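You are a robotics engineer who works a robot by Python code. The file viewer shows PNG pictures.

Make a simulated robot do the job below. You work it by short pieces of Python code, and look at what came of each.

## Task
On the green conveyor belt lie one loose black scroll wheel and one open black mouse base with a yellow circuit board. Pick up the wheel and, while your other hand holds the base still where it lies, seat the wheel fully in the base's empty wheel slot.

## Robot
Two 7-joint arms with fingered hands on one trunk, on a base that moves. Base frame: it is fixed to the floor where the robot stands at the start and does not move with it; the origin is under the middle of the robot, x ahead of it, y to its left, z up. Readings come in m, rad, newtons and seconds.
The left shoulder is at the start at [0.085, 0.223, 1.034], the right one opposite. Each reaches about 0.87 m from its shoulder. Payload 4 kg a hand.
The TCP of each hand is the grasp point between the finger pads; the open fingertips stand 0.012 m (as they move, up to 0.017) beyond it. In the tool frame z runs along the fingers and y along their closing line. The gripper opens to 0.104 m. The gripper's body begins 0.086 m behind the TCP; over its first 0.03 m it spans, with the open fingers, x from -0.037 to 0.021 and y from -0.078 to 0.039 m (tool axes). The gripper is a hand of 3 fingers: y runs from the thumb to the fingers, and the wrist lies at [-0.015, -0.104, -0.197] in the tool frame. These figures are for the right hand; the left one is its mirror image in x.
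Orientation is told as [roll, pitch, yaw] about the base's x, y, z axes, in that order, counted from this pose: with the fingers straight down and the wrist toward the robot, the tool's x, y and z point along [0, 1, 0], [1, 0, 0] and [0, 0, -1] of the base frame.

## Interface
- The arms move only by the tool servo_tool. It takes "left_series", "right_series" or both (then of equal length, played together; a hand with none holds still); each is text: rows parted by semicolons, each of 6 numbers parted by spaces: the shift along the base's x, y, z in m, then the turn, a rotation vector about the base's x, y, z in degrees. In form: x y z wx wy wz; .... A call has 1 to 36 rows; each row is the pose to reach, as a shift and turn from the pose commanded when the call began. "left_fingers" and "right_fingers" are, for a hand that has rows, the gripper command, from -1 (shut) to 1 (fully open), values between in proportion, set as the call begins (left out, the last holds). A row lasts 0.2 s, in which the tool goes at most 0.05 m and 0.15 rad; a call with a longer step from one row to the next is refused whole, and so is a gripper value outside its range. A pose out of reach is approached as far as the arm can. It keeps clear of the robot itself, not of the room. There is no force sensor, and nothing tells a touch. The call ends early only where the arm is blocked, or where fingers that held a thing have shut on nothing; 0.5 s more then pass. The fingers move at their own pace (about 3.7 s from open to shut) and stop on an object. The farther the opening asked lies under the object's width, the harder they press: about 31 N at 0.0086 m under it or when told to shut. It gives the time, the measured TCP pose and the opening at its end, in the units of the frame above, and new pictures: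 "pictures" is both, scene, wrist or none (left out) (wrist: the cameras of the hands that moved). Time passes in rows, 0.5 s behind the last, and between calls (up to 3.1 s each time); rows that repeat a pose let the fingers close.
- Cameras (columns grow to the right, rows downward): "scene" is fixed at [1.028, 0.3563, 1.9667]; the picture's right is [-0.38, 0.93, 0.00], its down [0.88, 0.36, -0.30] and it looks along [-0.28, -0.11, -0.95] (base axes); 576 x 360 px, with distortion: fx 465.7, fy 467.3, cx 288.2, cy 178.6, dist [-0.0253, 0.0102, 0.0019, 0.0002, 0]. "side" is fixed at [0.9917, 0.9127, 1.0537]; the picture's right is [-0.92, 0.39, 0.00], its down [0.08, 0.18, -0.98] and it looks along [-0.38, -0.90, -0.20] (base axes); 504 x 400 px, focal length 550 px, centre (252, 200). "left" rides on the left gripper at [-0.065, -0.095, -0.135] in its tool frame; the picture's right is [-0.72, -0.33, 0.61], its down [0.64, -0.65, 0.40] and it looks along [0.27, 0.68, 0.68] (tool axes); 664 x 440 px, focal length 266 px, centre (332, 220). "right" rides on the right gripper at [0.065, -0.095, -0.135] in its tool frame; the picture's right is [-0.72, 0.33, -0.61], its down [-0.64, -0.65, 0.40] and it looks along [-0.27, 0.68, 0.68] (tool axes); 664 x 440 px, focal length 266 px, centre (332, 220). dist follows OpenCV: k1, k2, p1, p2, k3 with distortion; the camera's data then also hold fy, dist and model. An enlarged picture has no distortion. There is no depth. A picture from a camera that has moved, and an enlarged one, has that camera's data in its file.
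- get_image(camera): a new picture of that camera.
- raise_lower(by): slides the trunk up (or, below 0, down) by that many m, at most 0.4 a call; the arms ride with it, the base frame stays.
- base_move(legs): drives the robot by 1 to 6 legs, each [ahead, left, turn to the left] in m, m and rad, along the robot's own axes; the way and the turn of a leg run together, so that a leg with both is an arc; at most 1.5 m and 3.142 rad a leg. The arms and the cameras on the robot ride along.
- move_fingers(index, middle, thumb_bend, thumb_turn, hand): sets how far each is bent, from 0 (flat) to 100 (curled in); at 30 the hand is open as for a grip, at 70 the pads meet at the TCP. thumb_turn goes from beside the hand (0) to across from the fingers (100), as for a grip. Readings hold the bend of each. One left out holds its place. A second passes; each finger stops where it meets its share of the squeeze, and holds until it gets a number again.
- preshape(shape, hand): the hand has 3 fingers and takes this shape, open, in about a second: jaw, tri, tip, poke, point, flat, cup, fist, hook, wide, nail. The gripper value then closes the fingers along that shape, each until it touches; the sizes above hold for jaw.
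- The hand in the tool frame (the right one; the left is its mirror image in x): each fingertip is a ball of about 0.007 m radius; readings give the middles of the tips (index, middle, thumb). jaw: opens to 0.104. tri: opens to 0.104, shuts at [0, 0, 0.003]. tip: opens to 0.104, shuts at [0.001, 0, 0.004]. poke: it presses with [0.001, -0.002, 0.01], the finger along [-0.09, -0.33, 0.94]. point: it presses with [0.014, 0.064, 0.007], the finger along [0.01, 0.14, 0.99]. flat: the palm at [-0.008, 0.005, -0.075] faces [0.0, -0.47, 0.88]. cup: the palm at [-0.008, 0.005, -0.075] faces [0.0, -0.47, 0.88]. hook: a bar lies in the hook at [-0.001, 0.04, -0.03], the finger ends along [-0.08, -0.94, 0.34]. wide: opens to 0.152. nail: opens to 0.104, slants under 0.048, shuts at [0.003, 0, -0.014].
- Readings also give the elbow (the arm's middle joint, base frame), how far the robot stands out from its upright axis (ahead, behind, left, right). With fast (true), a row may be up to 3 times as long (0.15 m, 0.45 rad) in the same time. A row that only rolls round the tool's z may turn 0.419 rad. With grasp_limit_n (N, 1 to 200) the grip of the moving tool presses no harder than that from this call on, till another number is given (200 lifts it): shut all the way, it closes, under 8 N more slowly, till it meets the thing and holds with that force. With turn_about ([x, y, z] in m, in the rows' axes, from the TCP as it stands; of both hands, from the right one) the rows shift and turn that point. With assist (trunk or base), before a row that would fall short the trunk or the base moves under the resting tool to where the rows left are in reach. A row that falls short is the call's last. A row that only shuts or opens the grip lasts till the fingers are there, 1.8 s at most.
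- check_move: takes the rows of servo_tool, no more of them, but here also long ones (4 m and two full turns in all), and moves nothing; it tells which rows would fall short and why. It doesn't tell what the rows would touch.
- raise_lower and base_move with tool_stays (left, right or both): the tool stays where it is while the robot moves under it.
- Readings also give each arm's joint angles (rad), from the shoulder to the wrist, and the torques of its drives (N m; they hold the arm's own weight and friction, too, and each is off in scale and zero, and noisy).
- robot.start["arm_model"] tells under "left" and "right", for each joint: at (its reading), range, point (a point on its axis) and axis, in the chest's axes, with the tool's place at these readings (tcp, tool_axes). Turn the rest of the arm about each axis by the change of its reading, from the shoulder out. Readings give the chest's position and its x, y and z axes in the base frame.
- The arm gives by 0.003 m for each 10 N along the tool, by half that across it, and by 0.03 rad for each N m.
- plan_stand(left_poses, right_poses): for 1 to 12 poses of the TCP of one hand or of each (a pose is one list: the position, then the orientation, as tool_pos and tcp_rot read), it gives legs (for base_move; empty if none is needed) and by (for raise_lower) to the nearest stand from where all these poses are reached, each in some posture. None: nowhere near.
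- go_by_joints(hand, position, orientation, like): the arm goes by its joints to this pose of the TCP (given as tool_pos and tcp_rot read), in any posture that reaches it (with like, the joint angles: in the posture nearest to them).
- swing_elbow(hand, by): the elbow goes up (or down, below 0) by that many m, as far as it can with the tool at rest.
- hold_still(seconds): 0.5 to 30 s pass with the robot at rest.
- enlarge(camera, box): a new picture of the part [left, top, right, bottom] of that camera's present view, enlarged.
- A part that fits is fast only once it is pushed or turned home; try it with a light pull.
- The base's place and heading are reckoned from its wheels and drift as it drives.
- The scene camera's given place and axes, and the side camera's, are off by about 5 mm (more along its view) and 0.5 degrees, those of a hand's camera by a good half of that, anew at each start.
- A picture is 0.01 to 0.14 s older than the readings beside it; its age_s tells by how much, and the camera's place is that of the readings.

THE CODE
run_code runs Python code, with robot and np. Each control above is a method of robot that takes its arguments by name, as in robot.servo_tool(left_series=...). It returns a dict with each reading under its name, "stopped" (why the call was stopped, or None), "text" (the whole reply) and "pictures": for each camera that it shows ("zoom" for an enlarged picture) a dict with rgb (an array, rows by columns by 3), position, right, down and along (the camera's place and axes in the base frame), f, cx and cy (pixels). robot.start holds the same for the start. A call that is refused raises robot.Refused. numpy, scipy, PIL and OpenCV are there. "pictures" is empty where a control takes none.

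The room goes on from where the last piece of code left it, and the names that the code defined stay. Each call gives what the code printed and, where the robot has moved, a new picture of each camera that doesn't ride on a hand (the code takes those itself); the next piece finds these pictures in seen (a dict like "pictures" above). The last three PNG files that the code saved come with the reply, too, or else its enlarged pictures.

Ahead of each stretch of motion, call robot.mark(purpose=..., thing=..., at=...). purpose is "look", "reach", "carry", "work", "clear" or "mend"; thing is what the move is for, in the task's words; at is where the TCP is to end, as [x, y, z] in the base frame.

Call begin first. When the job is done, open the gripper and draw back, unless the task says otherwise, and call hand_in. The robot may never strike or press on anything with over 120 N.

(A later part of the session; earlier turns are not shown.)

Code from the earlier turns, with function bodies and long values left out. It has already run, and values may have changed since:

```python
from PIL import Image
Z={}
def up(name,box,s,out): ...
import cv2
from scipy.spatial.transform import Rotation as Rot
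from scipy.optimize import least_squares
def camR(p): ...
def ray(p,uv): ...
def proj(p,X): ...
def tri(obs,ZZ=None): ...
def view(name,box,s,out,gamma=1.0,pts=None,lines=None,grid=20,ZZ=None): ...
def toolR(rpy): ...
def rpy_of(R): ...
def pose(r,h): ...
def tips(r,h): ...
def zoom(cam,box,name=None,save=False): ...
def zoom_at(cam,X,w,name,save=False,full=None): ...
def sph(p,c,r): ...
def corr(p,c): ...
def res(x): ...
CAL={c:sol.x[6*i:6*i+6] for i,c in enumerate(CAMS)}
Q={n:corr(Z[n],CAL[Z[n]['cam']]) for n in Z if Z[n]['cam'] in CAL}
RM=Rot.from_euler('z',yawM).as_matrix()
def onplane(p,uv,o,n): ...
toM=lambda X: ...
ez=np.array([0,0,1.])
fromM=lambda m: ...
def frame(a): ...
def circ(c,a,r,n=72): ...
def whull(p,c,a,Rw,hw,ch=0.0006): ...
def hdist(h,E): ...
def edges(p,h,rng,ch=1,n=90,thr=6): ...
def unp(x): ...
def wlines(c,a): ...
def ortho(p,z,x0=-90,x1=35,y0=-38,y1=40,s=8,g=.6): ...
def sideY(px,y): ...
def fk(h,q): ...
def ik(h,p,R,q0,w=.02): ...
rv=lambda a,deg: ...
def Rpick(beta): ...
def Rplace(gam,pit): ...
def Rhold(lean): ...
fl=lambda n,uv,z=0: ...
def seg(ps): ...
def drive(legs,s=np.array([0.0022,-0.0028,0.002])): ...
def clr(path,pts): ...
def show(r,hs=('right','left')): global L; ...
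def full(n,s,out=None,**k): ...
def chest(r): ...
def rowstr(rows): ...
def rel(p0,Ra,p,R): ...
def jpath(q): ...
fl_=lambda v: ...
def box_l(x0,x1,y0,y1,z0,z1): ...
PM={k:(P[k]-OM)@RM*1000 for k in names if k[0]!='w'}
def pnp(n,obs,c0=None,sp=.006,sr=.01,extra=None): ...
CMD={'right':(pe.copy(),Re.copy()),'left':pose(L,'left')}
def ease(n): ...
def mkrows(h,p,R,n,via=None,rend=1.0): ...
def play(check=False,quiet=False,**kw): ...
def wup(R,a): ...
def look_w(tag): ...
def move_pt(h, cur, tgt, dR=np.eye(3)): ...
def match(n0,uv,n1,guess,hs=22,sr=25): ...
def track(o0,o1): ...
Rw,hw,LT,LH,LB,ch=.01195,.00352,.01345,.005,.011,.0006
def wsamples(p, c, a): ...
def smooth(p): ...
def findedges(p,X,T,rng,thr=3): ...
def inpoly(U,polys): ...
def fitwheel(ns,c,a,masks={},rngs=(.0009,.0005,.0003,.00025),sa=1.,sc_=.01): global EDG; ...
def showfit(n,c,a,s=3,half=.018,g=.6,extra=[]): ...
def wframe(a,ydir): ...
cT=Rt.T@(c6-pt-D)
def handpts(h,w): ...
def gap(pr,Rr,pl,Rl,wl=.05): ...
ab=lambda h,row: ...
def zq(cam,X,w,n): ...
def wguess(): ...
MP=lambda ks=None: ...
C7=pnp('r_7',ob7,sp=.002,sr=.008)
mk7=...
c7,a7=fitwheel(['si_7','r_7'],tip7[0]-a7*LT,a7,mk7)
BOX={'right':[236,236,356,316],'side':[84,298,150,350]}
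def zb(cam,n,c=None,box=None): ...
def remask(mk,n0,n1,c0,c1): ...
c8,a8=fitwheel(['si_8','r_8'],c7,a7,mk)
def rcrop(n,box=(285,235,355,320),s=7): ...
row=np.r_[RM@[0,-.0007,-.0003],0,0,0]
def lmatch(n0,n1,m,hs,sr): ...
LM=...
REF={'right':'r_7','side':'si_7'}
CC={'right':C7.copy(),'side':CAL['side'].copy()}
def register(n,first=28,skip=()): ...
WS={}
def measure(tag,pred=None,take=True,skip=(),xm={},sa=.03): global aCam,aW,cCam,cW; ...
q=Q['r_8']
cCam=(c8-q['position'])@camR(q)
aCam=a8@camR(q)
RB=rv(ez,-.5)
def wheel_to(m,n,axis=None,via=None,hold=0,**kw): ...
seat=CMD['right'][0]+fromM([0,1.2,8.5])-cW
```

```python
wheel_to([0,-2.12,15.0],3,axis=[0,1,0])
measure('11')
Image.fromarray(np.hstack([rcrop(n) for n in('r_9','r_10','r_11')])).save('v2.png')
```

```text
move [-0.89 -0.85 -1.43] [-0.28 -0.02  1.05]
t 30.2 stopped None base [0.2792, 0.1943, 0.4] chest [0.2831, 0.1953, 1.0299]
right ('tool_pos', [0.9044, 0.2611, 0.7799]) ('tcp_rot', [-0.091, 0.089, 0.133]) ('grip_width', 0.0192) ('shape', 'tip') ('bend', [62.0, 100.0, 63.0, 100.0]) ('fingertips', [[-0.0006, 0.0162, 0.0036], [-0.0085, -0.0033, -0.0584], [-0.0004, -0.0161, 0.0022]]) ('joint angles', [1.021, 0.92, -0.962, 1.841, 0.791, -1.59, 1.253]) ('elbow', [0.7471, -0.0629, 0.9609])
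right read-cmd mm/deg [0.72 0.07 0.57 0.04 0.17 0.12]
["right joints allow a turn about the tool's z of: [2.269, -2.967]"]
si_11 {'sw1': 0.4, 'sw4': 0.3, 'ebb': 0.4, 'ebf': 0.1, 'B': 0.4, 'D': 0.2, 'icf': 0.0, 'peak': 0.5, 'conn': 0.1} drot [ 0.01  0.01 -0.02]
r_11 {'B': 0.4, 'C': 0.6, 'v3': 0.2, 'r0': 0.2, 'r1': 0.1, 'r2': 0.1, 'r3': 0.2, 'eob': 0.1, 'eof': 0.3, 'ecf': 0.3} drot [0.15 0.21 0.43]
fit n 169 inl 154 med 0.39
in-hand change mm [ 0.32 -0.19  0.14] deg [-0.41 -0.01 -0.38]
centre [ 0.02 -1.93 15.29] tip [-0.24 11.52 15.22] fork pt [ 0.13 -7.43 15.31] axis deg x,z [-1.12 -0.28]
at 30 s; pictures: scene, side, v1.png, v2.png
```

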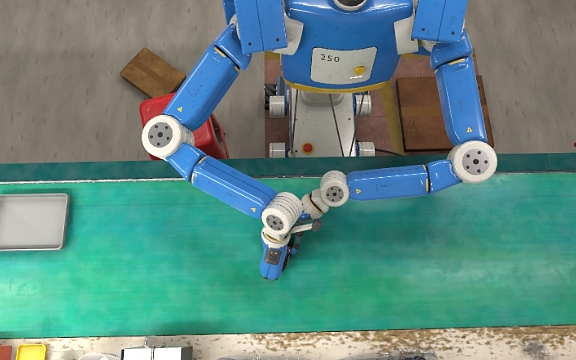

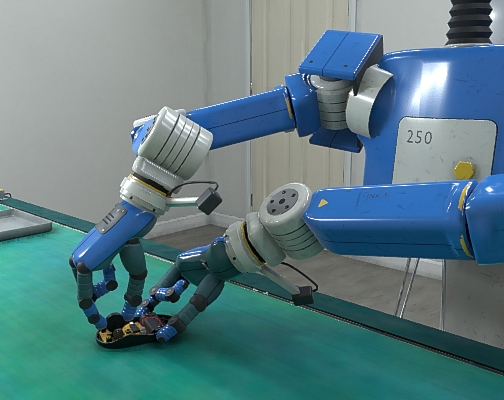

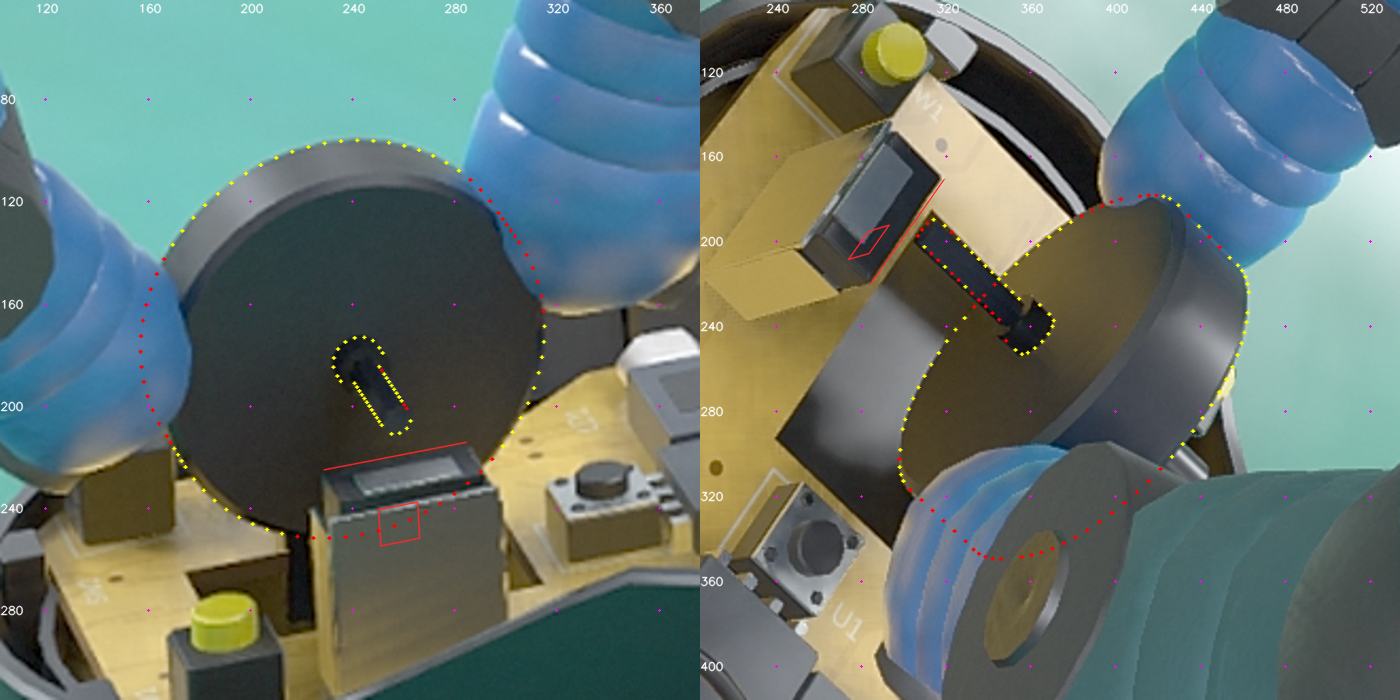

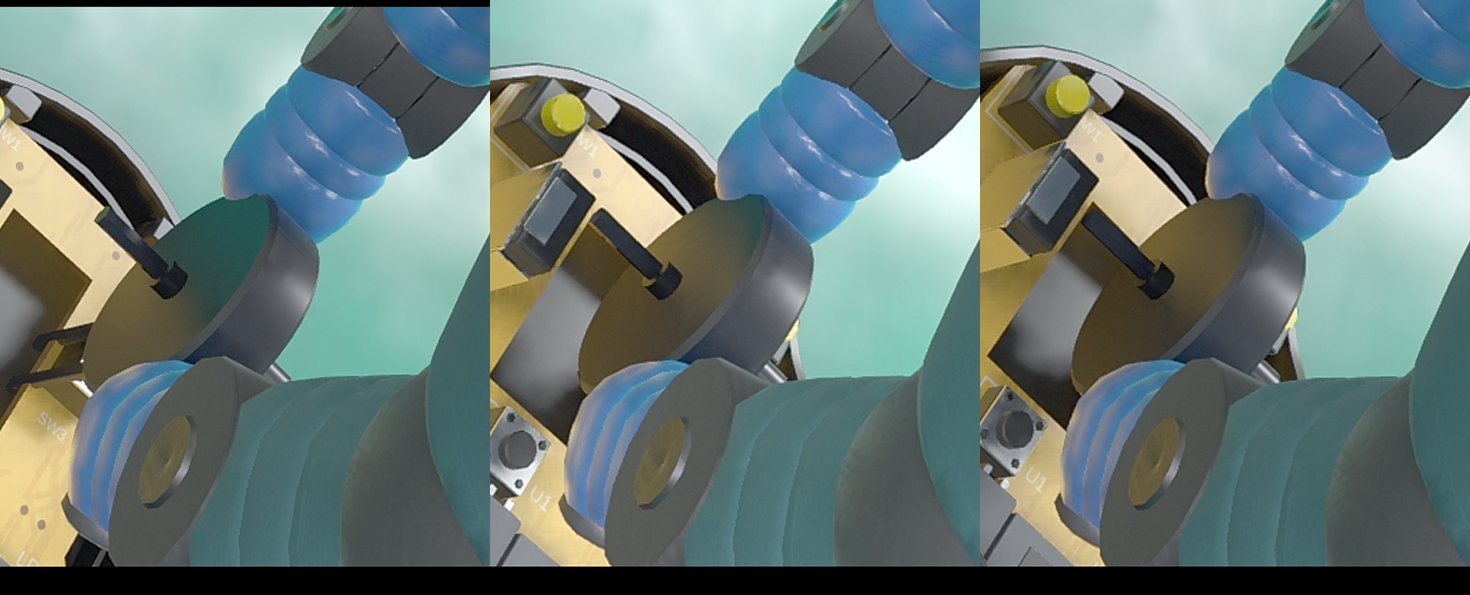

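```python
wheel_to([-.05,-2.2,12.6],4,axis=[-.009,1,0],via=[[-.05,-2.3,14.8]])
measure('12')
Image.fromarray(np.hstack([showfit(n,cW,aW,half=.012,g=.45) for n in('si_12','r_12')])).save('v2.png')
```

```text
move [-0.08 -0.31 -2.69] [ 0.28  0.02 -0.61]
t 31.4 stopped None base [0.2792, 0.1943, 0.4] chest [0.2831, 0.1954, 1.0299]
right ('tool_pos', [0.9033, 0.2603, 0.7769]) ('tcp_rot', [-0.088, 0.083, 0.124]) ('grip_width', 0.0192) ('shape', 'tip') ('bend', [62.0, 100.0, 63.0, 100.0]) ('fingertips', [[-0.0006, 0.0162, 0.0036], [-0.0085, -0.0033, -0.0584], [-0.0004, -0.0161, 0.0022]]) ('joint angles', [1.016, 0.92, -0.963, 1.845, 0.778, -1.588, 1.267]) ('elbow', [0.7487, -0.0629, 0.9602])
right read-cmd mm/deg [-0.32 -0.41  0.26 -0.02 -0.17  0.2 ]
["right joints allow a turn about the tool's z of: [2.269, -2.967]"]
si_12 {'sw1': 0.2, 'sw4': 0.2, 'ebf': 0.2, 'B': 0.3, 'D': 0.2, 'icf': 0.1, 'peak': 0.4, 'conn': 0.1} drot [-0.06  0.1   0.04]
r_12 {'B': 0.2, 'v3': 0.1, 'r0': 0.1, 'r1': 0.0, 'r2': 0.1, 'r3': 0.1, 'eob': 0.2, 'eof': 0.3, 'ecf': 0.0} drot [-0.12  0.11 -0.24]
fit n 151 inl 143 med 0.25
in-hand change mm [0.02 0.07 0.06] deg [-0.5  -0.01  0.27]
centre [ 0.3  -2.35 12.74] tip [ 0.06 11.09 12.73] fork pt [ 0.4  -7.85 12.75] axis deg x,z [-1.03 -0.04]
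at 31 s; pictures: scene, side, v1.png, v2.png
```

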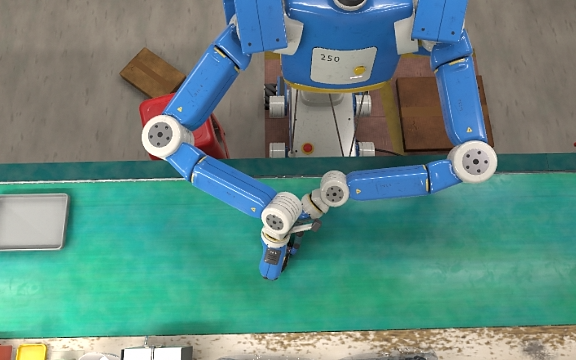

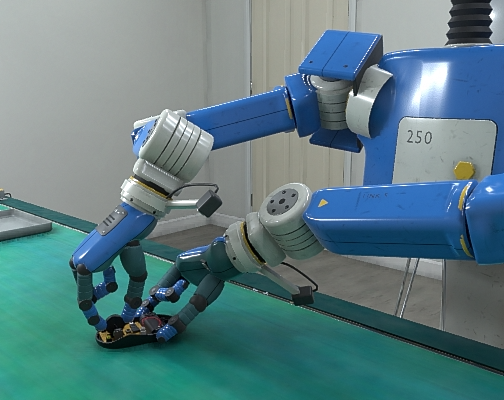

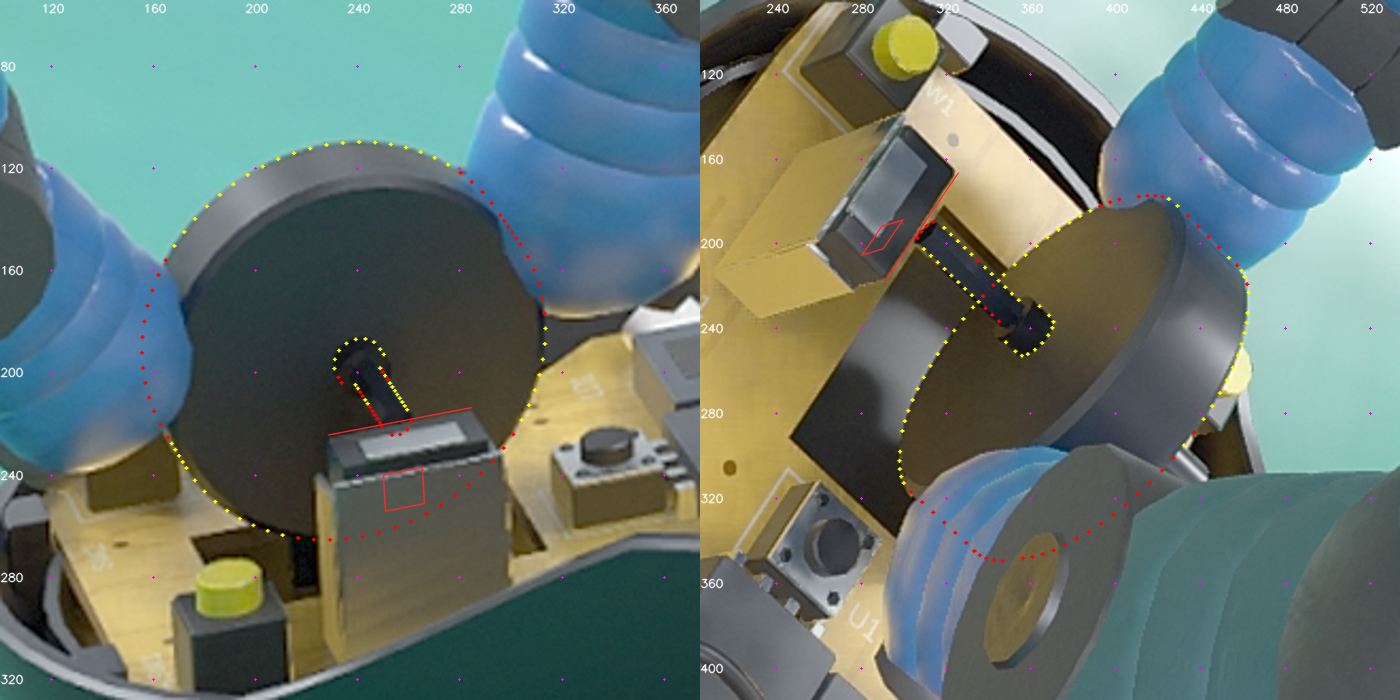

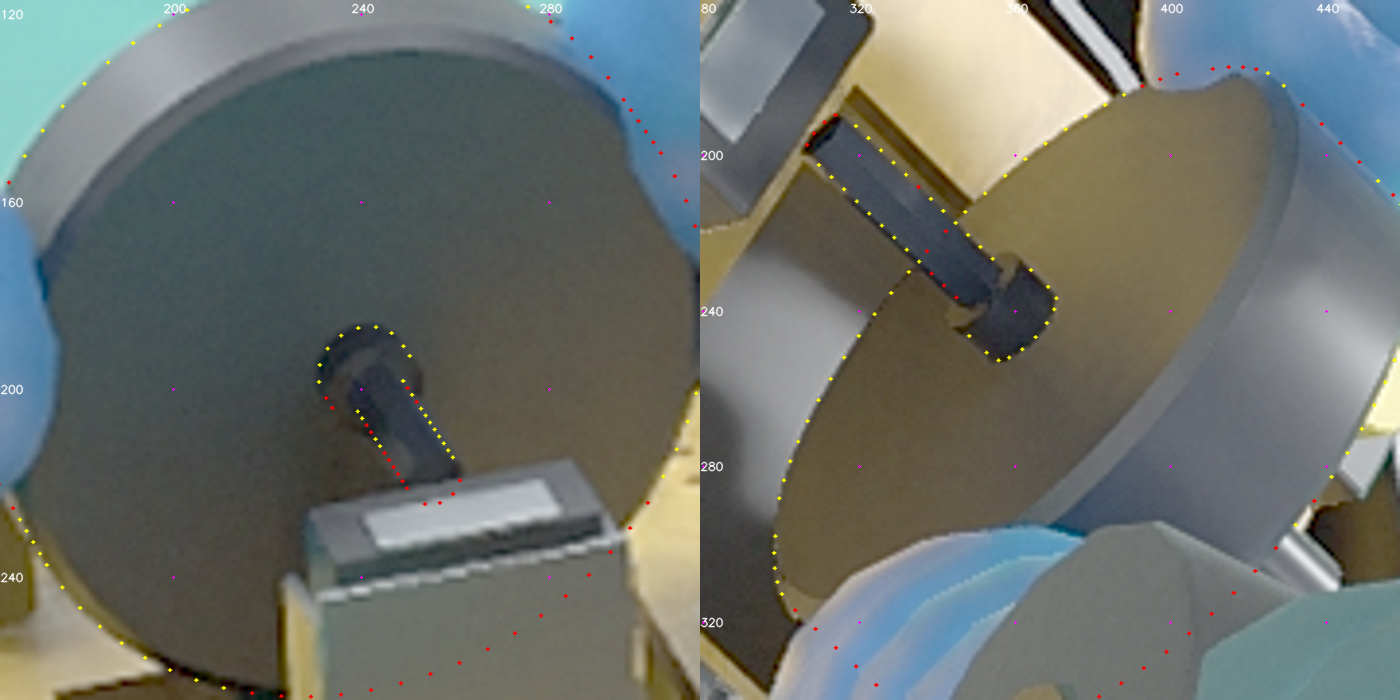

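```python
wheel_to([-.05,-2.15,8.6],6,axis=[-.005,1,0],via=[[-.15,-2.2,12.9],[-.05,-2.15,11.5]])
measure('13')
Image.fromarray(np.hstack([showfit(n,cW,aW,half=.012,g=.45) for n in('si_13','r_13')])).save('v2.png');full('si_13',2.5,'v3',gamma=.55);
```

```text
move [-0.36  0.19 -4.14] [ 0.04  0.   -0.75]
t 32.7 stopped None base [0.2792, 0.1943, 0.4] chest [0.2831, 0.1954, 1.0299]
right ('tool_pos', [0.9031, 0.2613, 0.7742]) ('tcp_rot', [-0.088, 0.087, 0.107]) ('grip_width', 0.0192) ('shape', 'tip') ('bend', [62.0, 100.0, 63.0, 100.0]) ('fingertips', [[-0.0006, 0.0162, 0.0036], [-0.0085, -0.0033, -0.0584], [-0.0004, -0.0161, 0.0022]]) ('joint angles', [1.011, 0.911, -0.967, 1.84, 0.77, -1.593, 1.285]) ('elbow', [0.7465, -0.0616, 0.9569])
right read-cmd mm/deg [-0.15  0.43  1.7  -0.09  0.06 -0.03]
["right joints allow a turn about the tool's z of: [2.269, -2.967]"]
si_13 {'sw1': 0.2, 'sw4': 0.2, 'B': 0.2, 'icf': 0.2, 'peak': 0.1, 'conn': 0.2} drot [-0.04 -0.04 -0.09]
r_13 {'B': 0.2, 'v3': 0.1, 'r0': 0.1, 'r1': 0.0, 'r2': 0.0, 'r3': 0.1, 'eob': 0.1, 'ecf': 0.1} drot [-0.04 -0.03 -0.19]
fit n 128 inl 119 med 0.3
in-hand change mm [ 0.12 -0.23 -0.13] deg [-0.53 -0.   -0.21]
centre [-0.42 -2.18  8.65] tip [-0.5  11.27  8.6 ] fork pt [-0.38 -7.68  8.67] axis deg x,z [-0.35 -0.21]
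at 33 s; pictures: scene, side, v1.png, v2.png, v3.png
```

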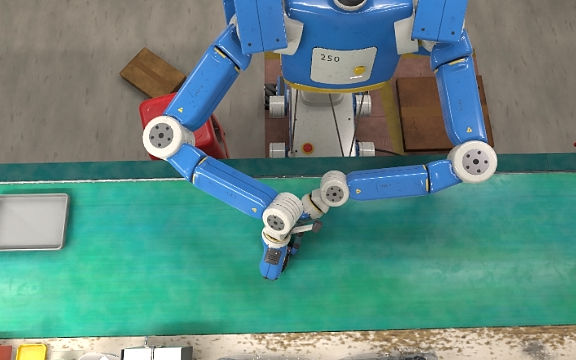

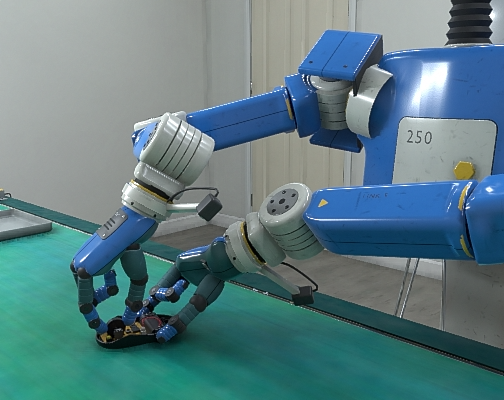

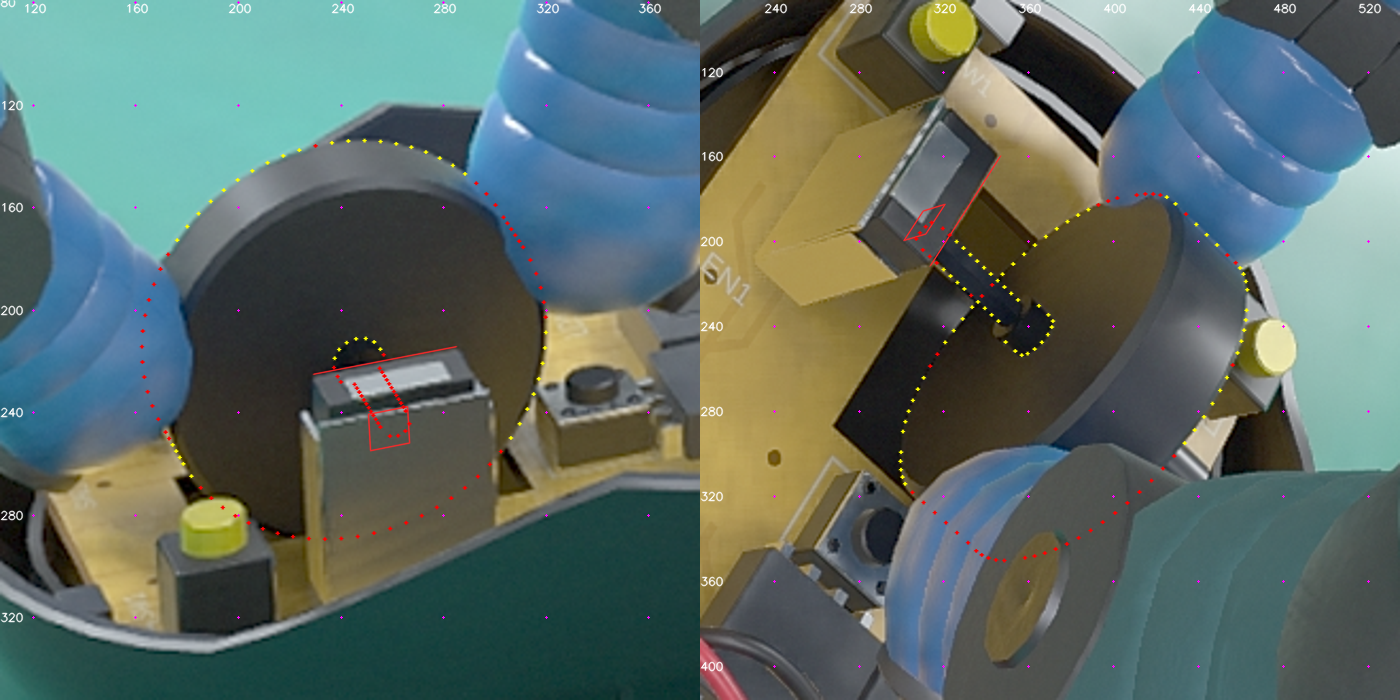

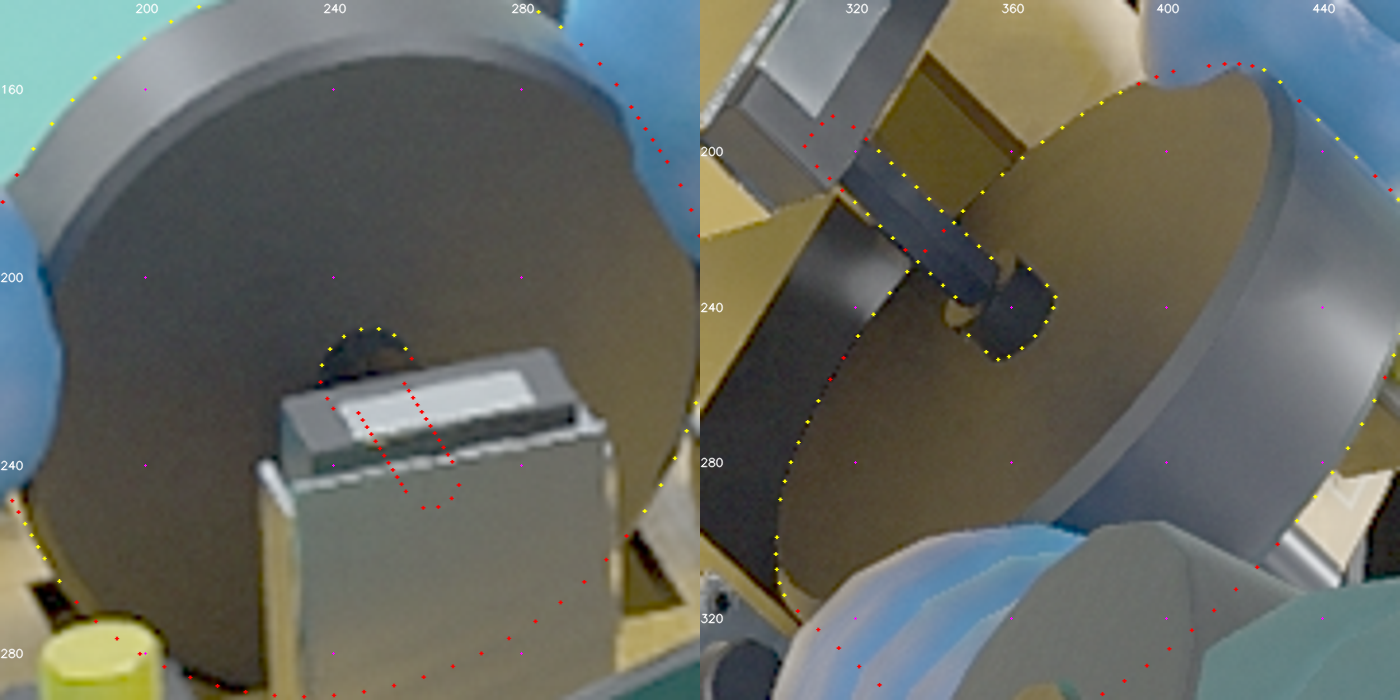

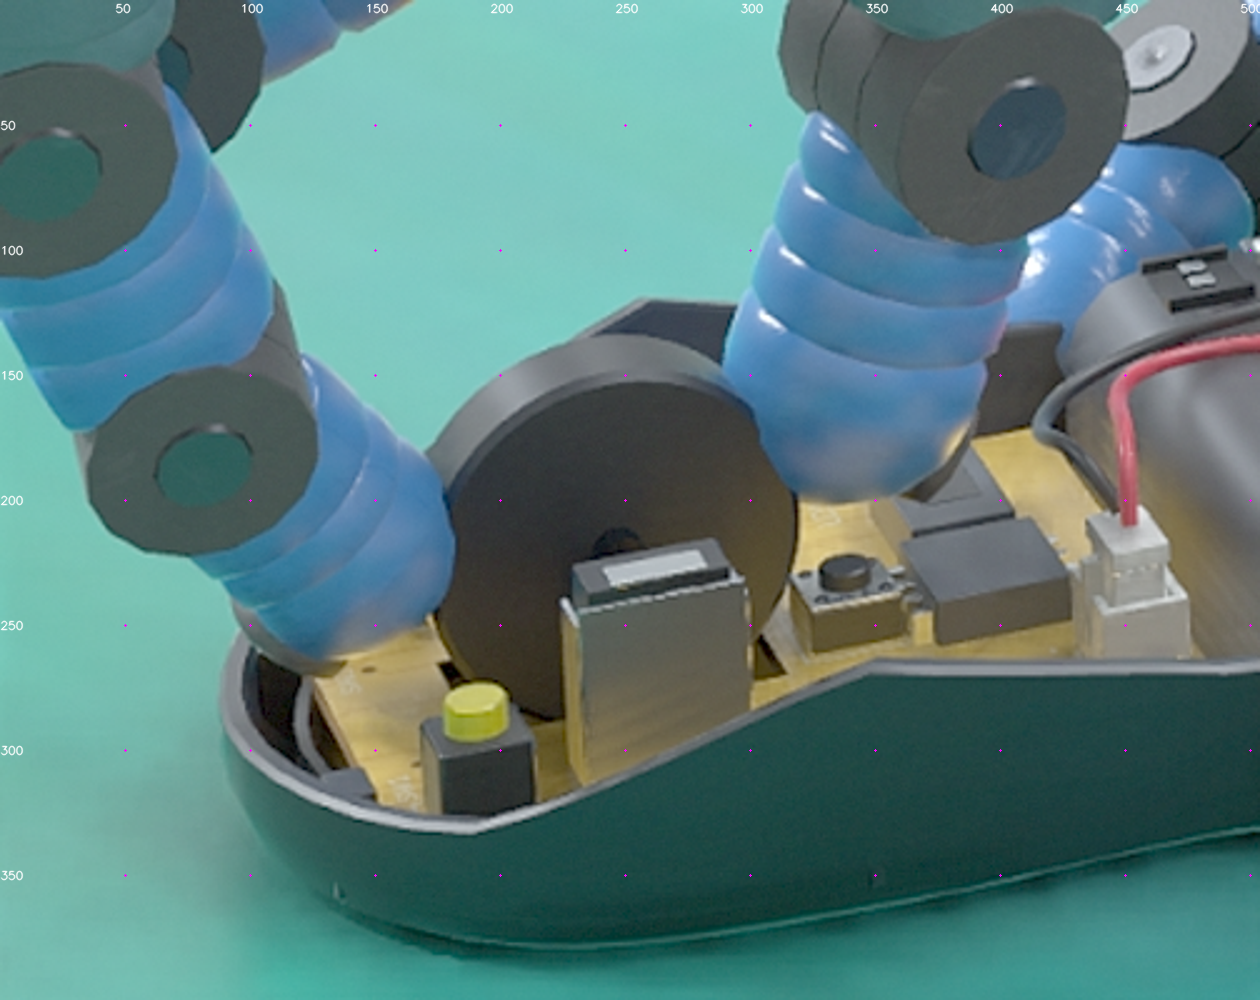

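```python
wheel_to([.03,-2.1,8.6],2)
LM['side'].update(eif=12,eib=12);PM['rimf']=np.array([12,24,2.]);LM['side']['rimf']=18
REF={'right':'r_13','side':'si_13'}
measure('14',skip=('sw2','pb','pf','peg','D','C'),sa=.01)
```

```text
move [ 0.45  0.07 -0.05] [0. 0. 0.]
t 33.3 stopped None base [0.2792, 0.1943, 0.4] chest [0.2831, 0.1954, 1.0299]
right ('tool_pos', [0.9029, 0.2616, 0.7738]) ('tcp_rot', [-0.088, 0.087, 0.107]) ('grip_width', 0.0192) ('shape', 'tip') ('bend', [62.0, 100.0, 63.0, 100.0]) ('fingertips', [[-0.0006, 0.0162, 0.0036], [-0.0085, -0.0033, -0.0584], [-0.0004, -0.0161, 0.0022]]) ('joint angles', [1.011, 0.911, -0.967, 1.84, 0.768, -1.593, 1.286]) ('elbow', [0.7465, -0.0616, 0.9569])
right read-cmd mm/deg [-0.79  0.63  1.35 -0.09  0.06 -0.03]
["right joints allow a turn about the tool's z of: [2.269, -2.967]"]
si_14 {'sw1': 0.1, 'sw4': 0.1, 'ebb': 0.2, 'ebf': 0.1, 'B': 0.1, 'icf': 0.1, 'peak': 0.0, 'conn': 0.1, 'eif': 0.0, 'eib': 0.1, 'rimf': 0.0} drot [-0.01 -0.    0.08]
r_14 {'sw1': 0.1, 'sw4': 2.9, 'B': 0.1, 'v1': 0.1, 'v3': 0.1, 'r0': 0.1, 'r1': 0.2, 'r2': 0.1, 'r3': 0.1, 'eob': 0.2, 'eof': 0.5, 'ecb': 3.2, 'ecf': 0.4} drot [-0.05  0.21 -0.05]
fit n 126 inl 117 med 0.31
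in-hand change mm [ 0.09 -0.27 -0.14] deg [-0.12 -0.05 -2.09]
centre [-0.44 -2.13  8.19] tip [-0.54 11.3   7.64] fork pt [-0.4  -7.63  8.42] axis deg x,z [-0.43 -2.34]
at 33 s; pictures: scene, side, v1.png
```

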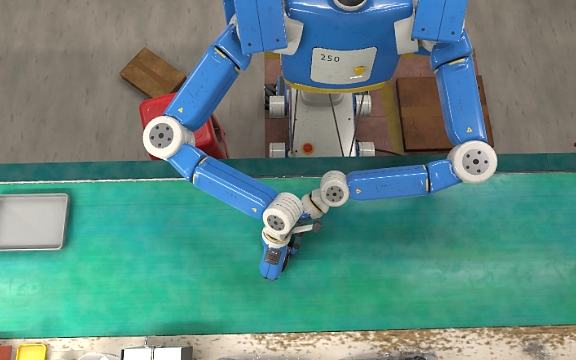

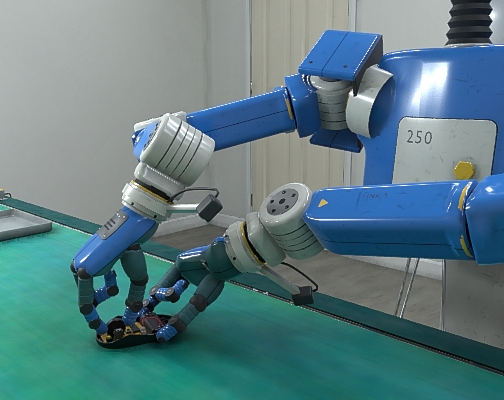

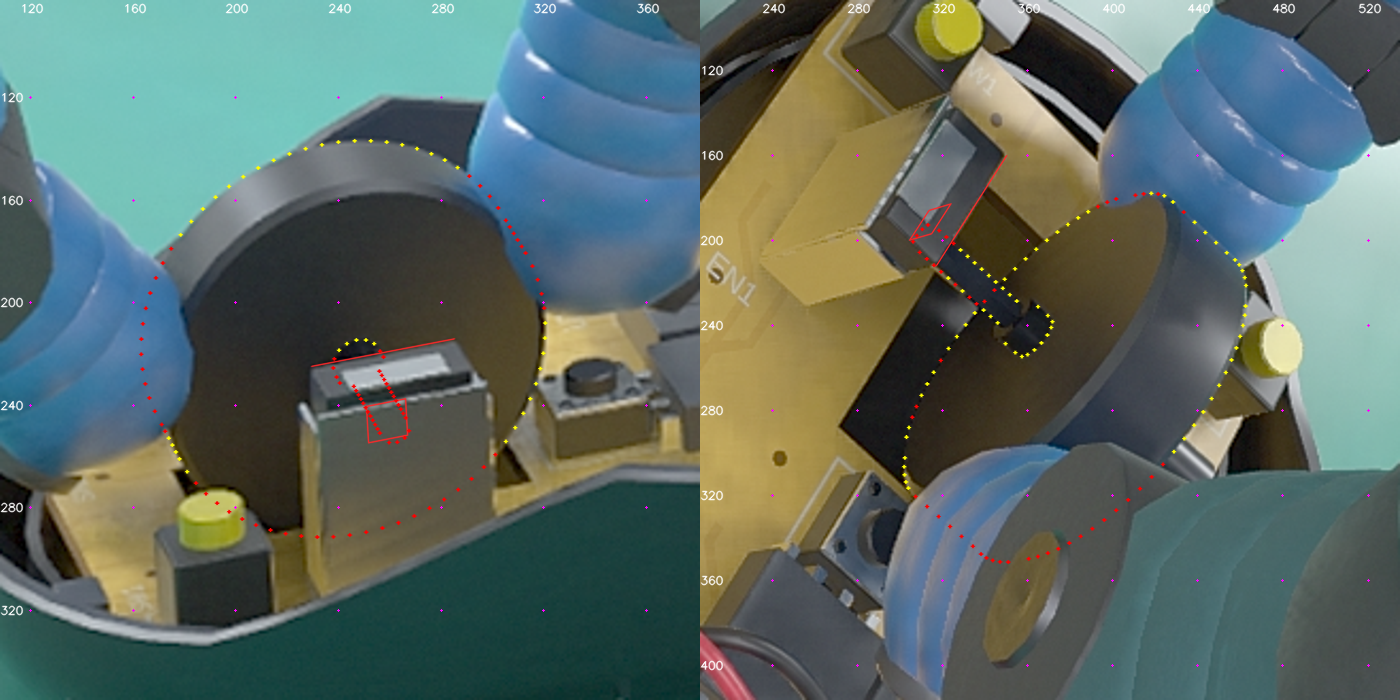

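```python
SK=('sw2','pb','pf','peg','D','C')
LM['right'].pop('sw4');LM['right'].pop('ecb')
measure('14',take=False,skip=SK,sa=.05)
def tip_to(m,n,**k): return wheel_to(np.array(m)-aW@RM*LT*1000,n,**k)
tip_to([0,11.4,8.5],2)
measure('15',skip=SK,sa=.03)
Image.fromarray(np.hstack([rcrop(n) for n in('r_13','r_14','r_15')])).save('v2.png')
```

```text
si_14 {'sw1': 0.1, 'sw4': 0.0, 'ebb': 0.2, 'ebf': 0.1, 'B': 0.1, 'icf': 0.1, 'peak': 0.0, 'conn': 0.1, 'eif': 0.0, 'eib': 0.1, 'rimf': 0.0} drot [-0. -0.  0.]
r_14 {'sw1': 0.2, 'B': 0.2, 'v1': 0.2, 'v3': 0.1, 'r0': 0.1, 'r1': 0.1, 'r2': 0.1, 'r3': 0.1, 'eob': 0.1, 'eof': 0.3, 'ecf': 0.2} drot [ 0.04 -0.14  0.01]
fit n 126 inl 116 med 0.28
in-hand change mm [-0.07  0.07  0.16] deg [-0.08 -0.01 -0.11]
centre [-0.45 -2.12  8.2 ] tip [-0.57 11.32  7.63] fork pt [-0.4  -7.61  8.43] axis deg x,z [-0.51 -2.43]
move [0.57 0.07 0.87] [0. 0. 0.]
t 33.8 stopped None base [0.2792, 0.1943, 0.4] chest [0.2831, 0.1954, 1.0299]
right ('tool_pos', [0.9038, 0.2627, 0.7736]) ('tcp_rot', [-0.088, 0.087, 0.107]) ('grip_width', 0.0192) ('shape', 'tip') ('bend', [62.0, 100.0, 63.0, 100.0]) ('fingertips', [[-0.0006, 0.0162, 0.0036], [-0.0085, -0.0033, -0.0584], [-0.0004, -0.0161, 0.0022]]) ('joint angles', [1.012, 0.908, -0.967, 1.836, 0.77, -1.593, 1.285]) ('elbow', [0.7507, -0.0615, 0.9585])
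right read-cmd mm/deg [-0.45  1.61  0.28 -0.09  0.06 -0.03]
["right joints allow a turn about the tool's z of: [2.269, -2.967]"]
si_15 {'sw1': 0.2, 'sw4': 0.0, 'ebb': 0.1, 'ebf': 0.1, 'B': 0.1, 'icf': 0.1, 'peak': 0.0, 'conn': 0.1, 'eif': 0.1, 'eib': 0.1, 'rimf': 0.1} drot [-0.   -0.01 -0.08]
r_15 {'sw1': 0.1, 'B': 0.2, 'v1': 0.2, 'v3': 0.1, 'r0': 0.0, 'r1': 0.1, 'r2': 0.1, 'r3': 0.1, 'eob': 0.3, 'eof': 0.1, 'ecf': 0.2} drot [ 0.1  -0.09 -0.01]
fit n 120 inl 112 med 0.31
in-hand change mm [-0.12  0.11  0.04] deg [0.04 0.03 0.89]
centre [-0.1  -1.61  8.35] tip [-0.2  11.84  8.02] fork pt [-0.06 -7.11  8.49] axis deg x,z [-0.42 -1.4 ]
at 34 s; pictures: scene, side, v1.png, v2.png
```

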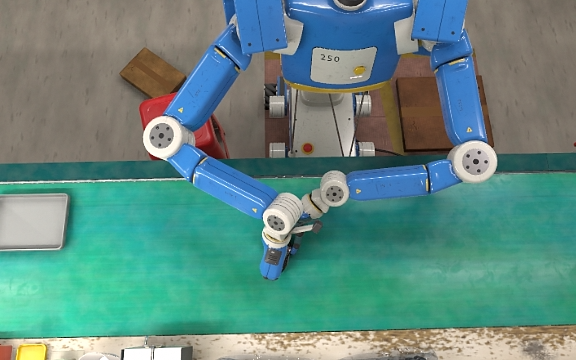

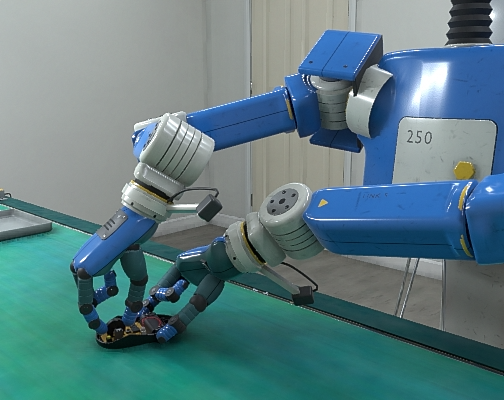

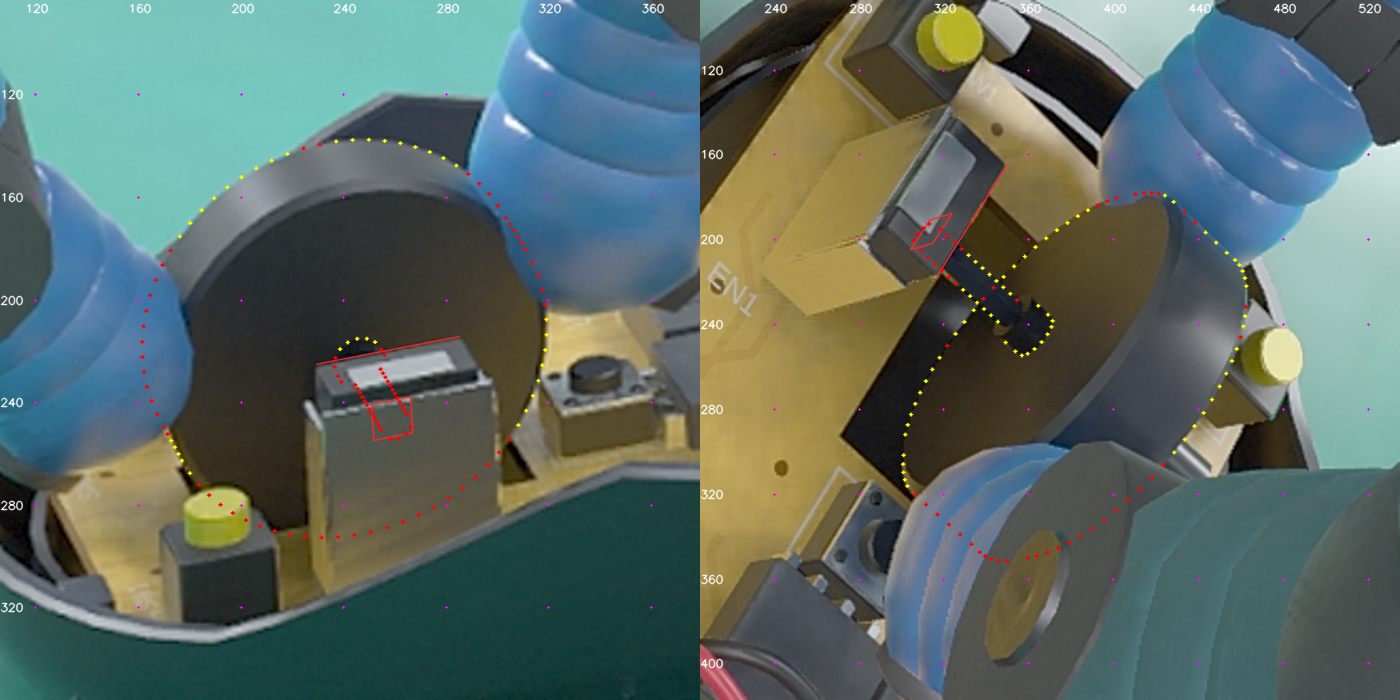

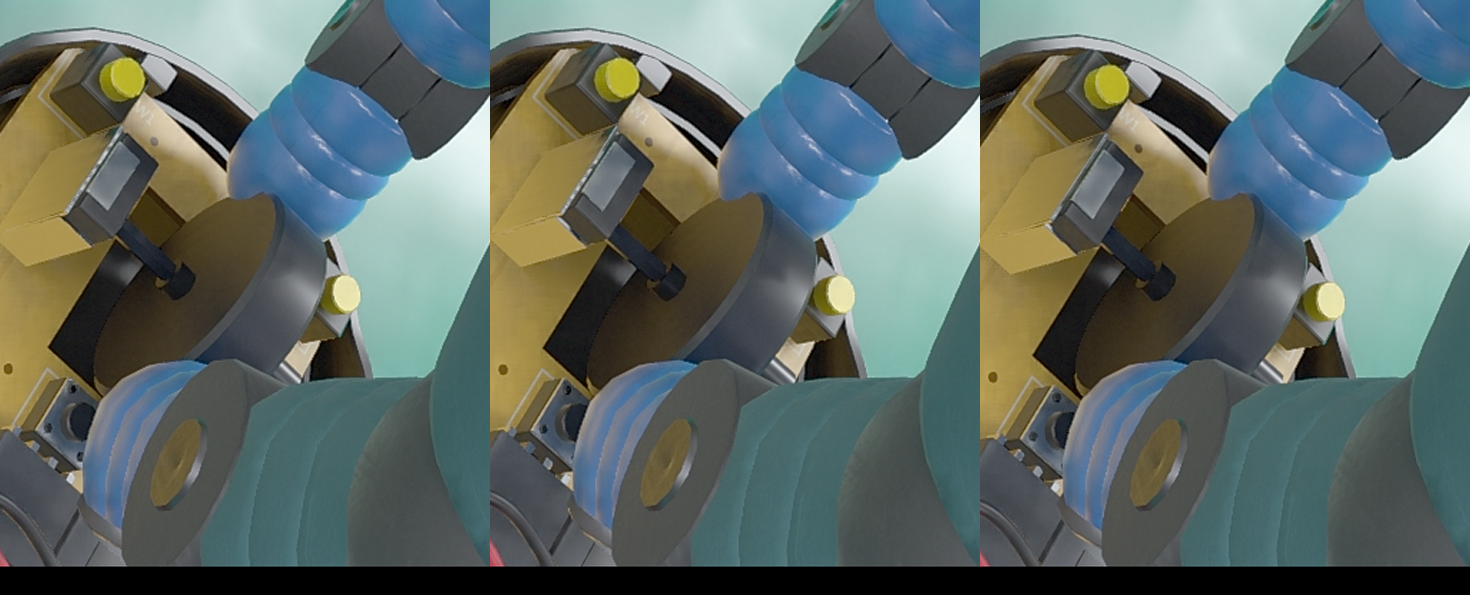

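```python
def steps(ms,**k):
    rows=np.array([np.r_[RB@RM@np.array(m,float)/1000,0,0,0] for m in ms]);return play(right=rows,**k)
robot.mark(purpose='work',thing='scroll wheel',at=fl_(CMD['right'][0]+RM@[0,.003,.0003]))
steps([[.1,0,.35],[.1,.2,.38],[.1,.6,.38],[.1,1.,.38],[.1,1.3,.38]])
measure('16',skip=SK,sa=.03)
def basepos(n):
    q0=corr(Z[n],CAL['side']);return [(toM(onplane(q0,proj(Q[n],fromM(m))[0],fromM(m),ez))-m)[:2].round(2) for m in(np.array([0,14,13.]),np.array([-30,14,9.]))]
for t in('9','12','13','14','15','16'):print(t,basepos('si_'+t))
```

```text
t 35.2 stopped None base [0.2792, 0.1943, 0.4] chest [0.2833, 0.1944, 1.0293]
right ('tool_pos', [0.9036, 0.2625, 0.7739]) ('tcp_rot', [-0.088, 0.087, 0.107]) ('grip_width', 0.0193) ('shape', 'tip') ('bend', [62.0, 100.0, 63.0, 100.0]) ('fingertips', [[-0.0006, 0.0162, 0.0036], [-0.0085, -0.0033, -0.0584], [-0.0004, -0.0161, 0.0022]]) ('joint angles', [1.021, 0.915, -0.981, 1.836, 0.777, -1.587, 1.292]) ('elbow', [0.7494, -0.0588, 0.9612])
right read-cmd mm/deg [-0.67  0.11  0.2  -0.09  0.06 -0.03]
["right joints allow a turn about the tool's z of: [2.269, -2.967]"]
si_16 {'sw1': 0.1, 'sw4': 0.1, 'ebf': 0.1, 'B': 0.2, 'icf': 0.2, 'peak': 0.2, 'conn': 0.2, 'eif': 0.1, 'eib': 0.1, 'rimf': 0.0} drot [ 0.07 -0.02 -0.07]
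r_16 {'sw1': 0.2, 'B': 0.0, 'v1': 0.2, 'v3': 0.1, 'r0': 0.1, 'r1': 0.0, 'r2': 0.1, 'r3': 0.1, 'eob': 0.3, 'eof': 0.1, 'ecf': 0.1} drot [ 0.09 -0.09 -0.02]
fit n 123 inl 118 med 0.23
in-hand change mm [ 0.05  0.06 -0.  ] deg [0.13 0.01 0.91]
centre [ 0.22 -1.53  9.2 ] tip [ 0.17 11.92  9.1 ] fork pt [ 0.24 -7.03  9.25] axis deg x,z [-0.24 -0.45]
9 [array([0.12, 0.81]), array([0.16, 1.11])]
12 [array([0.1 , 0.84]), array([0.12, 1.03])]
13 [array([0.07, 1.13]), array([0.09, 1.23])]
14 [array([0.03, 1.12]), array([0.04, 1.26])]
15 [array([0.03, 1.16]), array([0.05, 1.25])]
16 [array([0.16, 1.2 ]), array([0.17, 1.23])]
at 35 s; pictures: scene, side, v1.png
```

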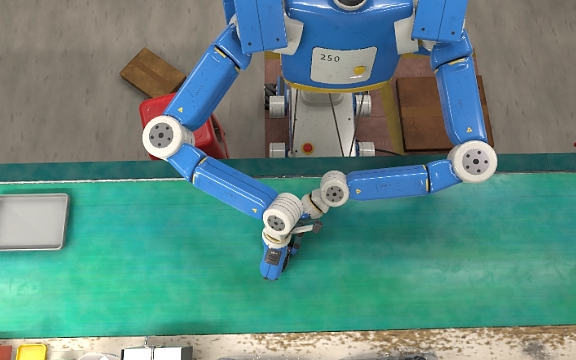

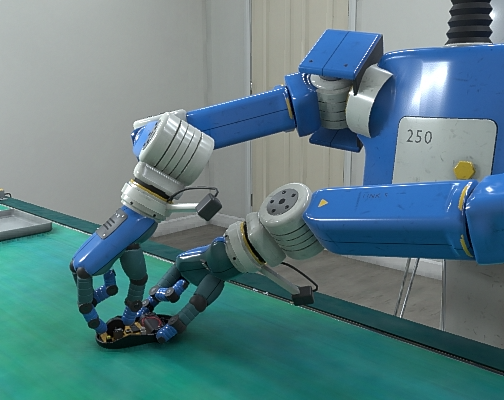

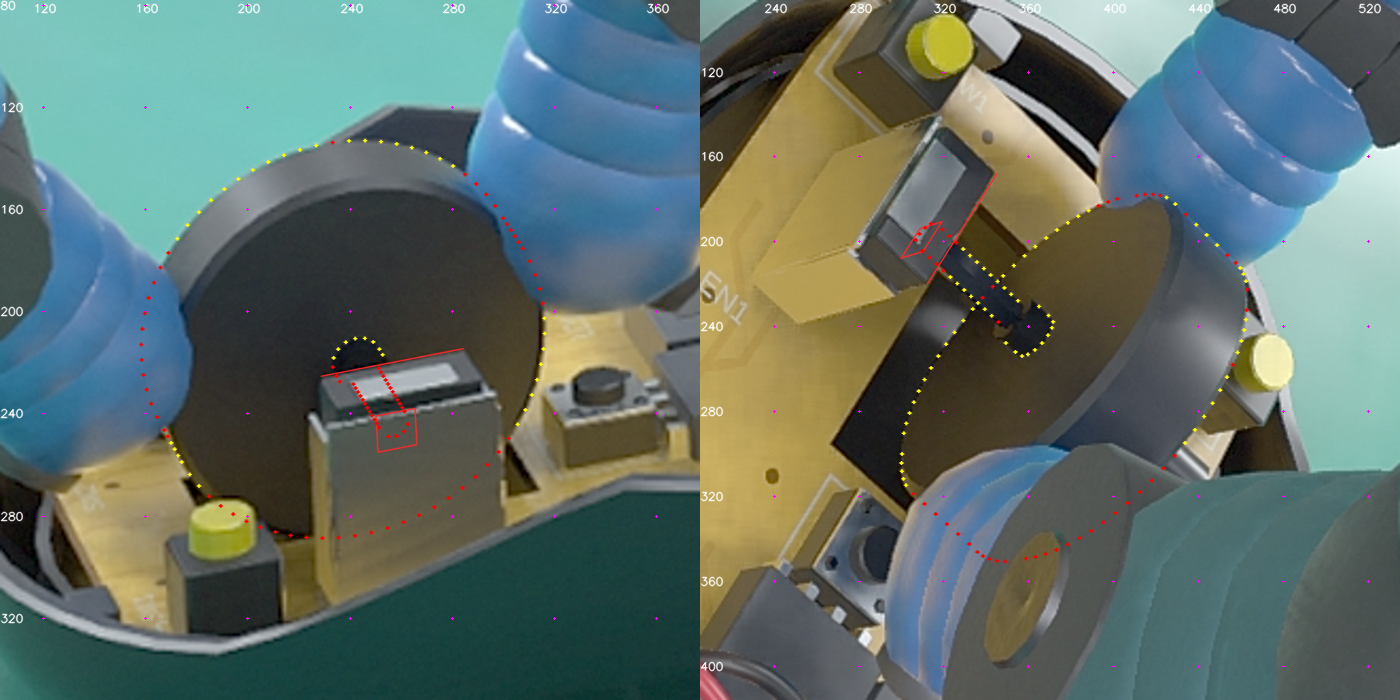

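```python
steps([[-.05,0,-.2],[-.1,0,-.4],[-.12,.1,-.55],[-.12,.3,-.62],[-.12,.5,-.62]])
measure('17',skip=SK,sa=.03);print(basepos('si_17'))
```

```text
t 36.3 stopped None base [0.2792, 0.1943, 0.4] chest [0.2833, 0.1943, 1.0293]
right ('tool_pos', [0.9033, 0.2627, 0.7732]) ('tcp_rot', [-0.088, 0.087, 0.107]) ('grip_width', 0.0199) ('shape', 'tip') ('bend', [63.0, 100.0, 63.0, 100.0]) ('fingertips', [[0.0007, 0.0158, 0.0032], [-0.0085, -0.0033, -0.0584], [0.0017, -0.0162, 0.0028]]) ('joint angles', [1.021, 0.913, -0.981, 1.836, 0.775, -1.585, 1.292]) ('elbow', [0.7475, -0.0612, 0.9616])
right read-cmd mm/deg [-0.82 -0.18  0.12 -0.09  0.06 -0.03]
["right joints allow a turn about the tool's z of: [2.269, -2.967]"]
si_17 {'sw1': 0.2, 'sw4': 0.0, 'ebb': 0.0, 'ebf': 0.1, 'B': 0.1, 'icf': 0.1, 'peak': 0.1, 'conn': 0.0, 'eif': 0.1, 'eib': 0.0, 'rimf': 0.1} drot [-0.03  0.01  0.03]
r_17 {'sw1': 0.1, 'B': 0.0, 'v1': 0.1, 'v3': 0.1, 'r0': 0.0, 'r1': 0.1, 'r2': 0.1, 'r3': 0.1, 'eob': 0.5, 'ecf': 0.2} drot [ 0.03  0.08 -0.06]
fit n 117 inl 108 med 0.31
in-hand change mm [-0.42  0.34  0.07] deg [ 1.07 -0.01 -0.28]
centre [-0.34 -0.99  8.46] tip [-0.15 12.46  8.3 ] fork pt [-0.42 -6.49  8.52] axis deg x,z [ 0.82 -0.66]
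[array([0.08, 1.2 ]), array([0.08, 1.26])]
at 36 s; pictures: scene, side, v1.png
```

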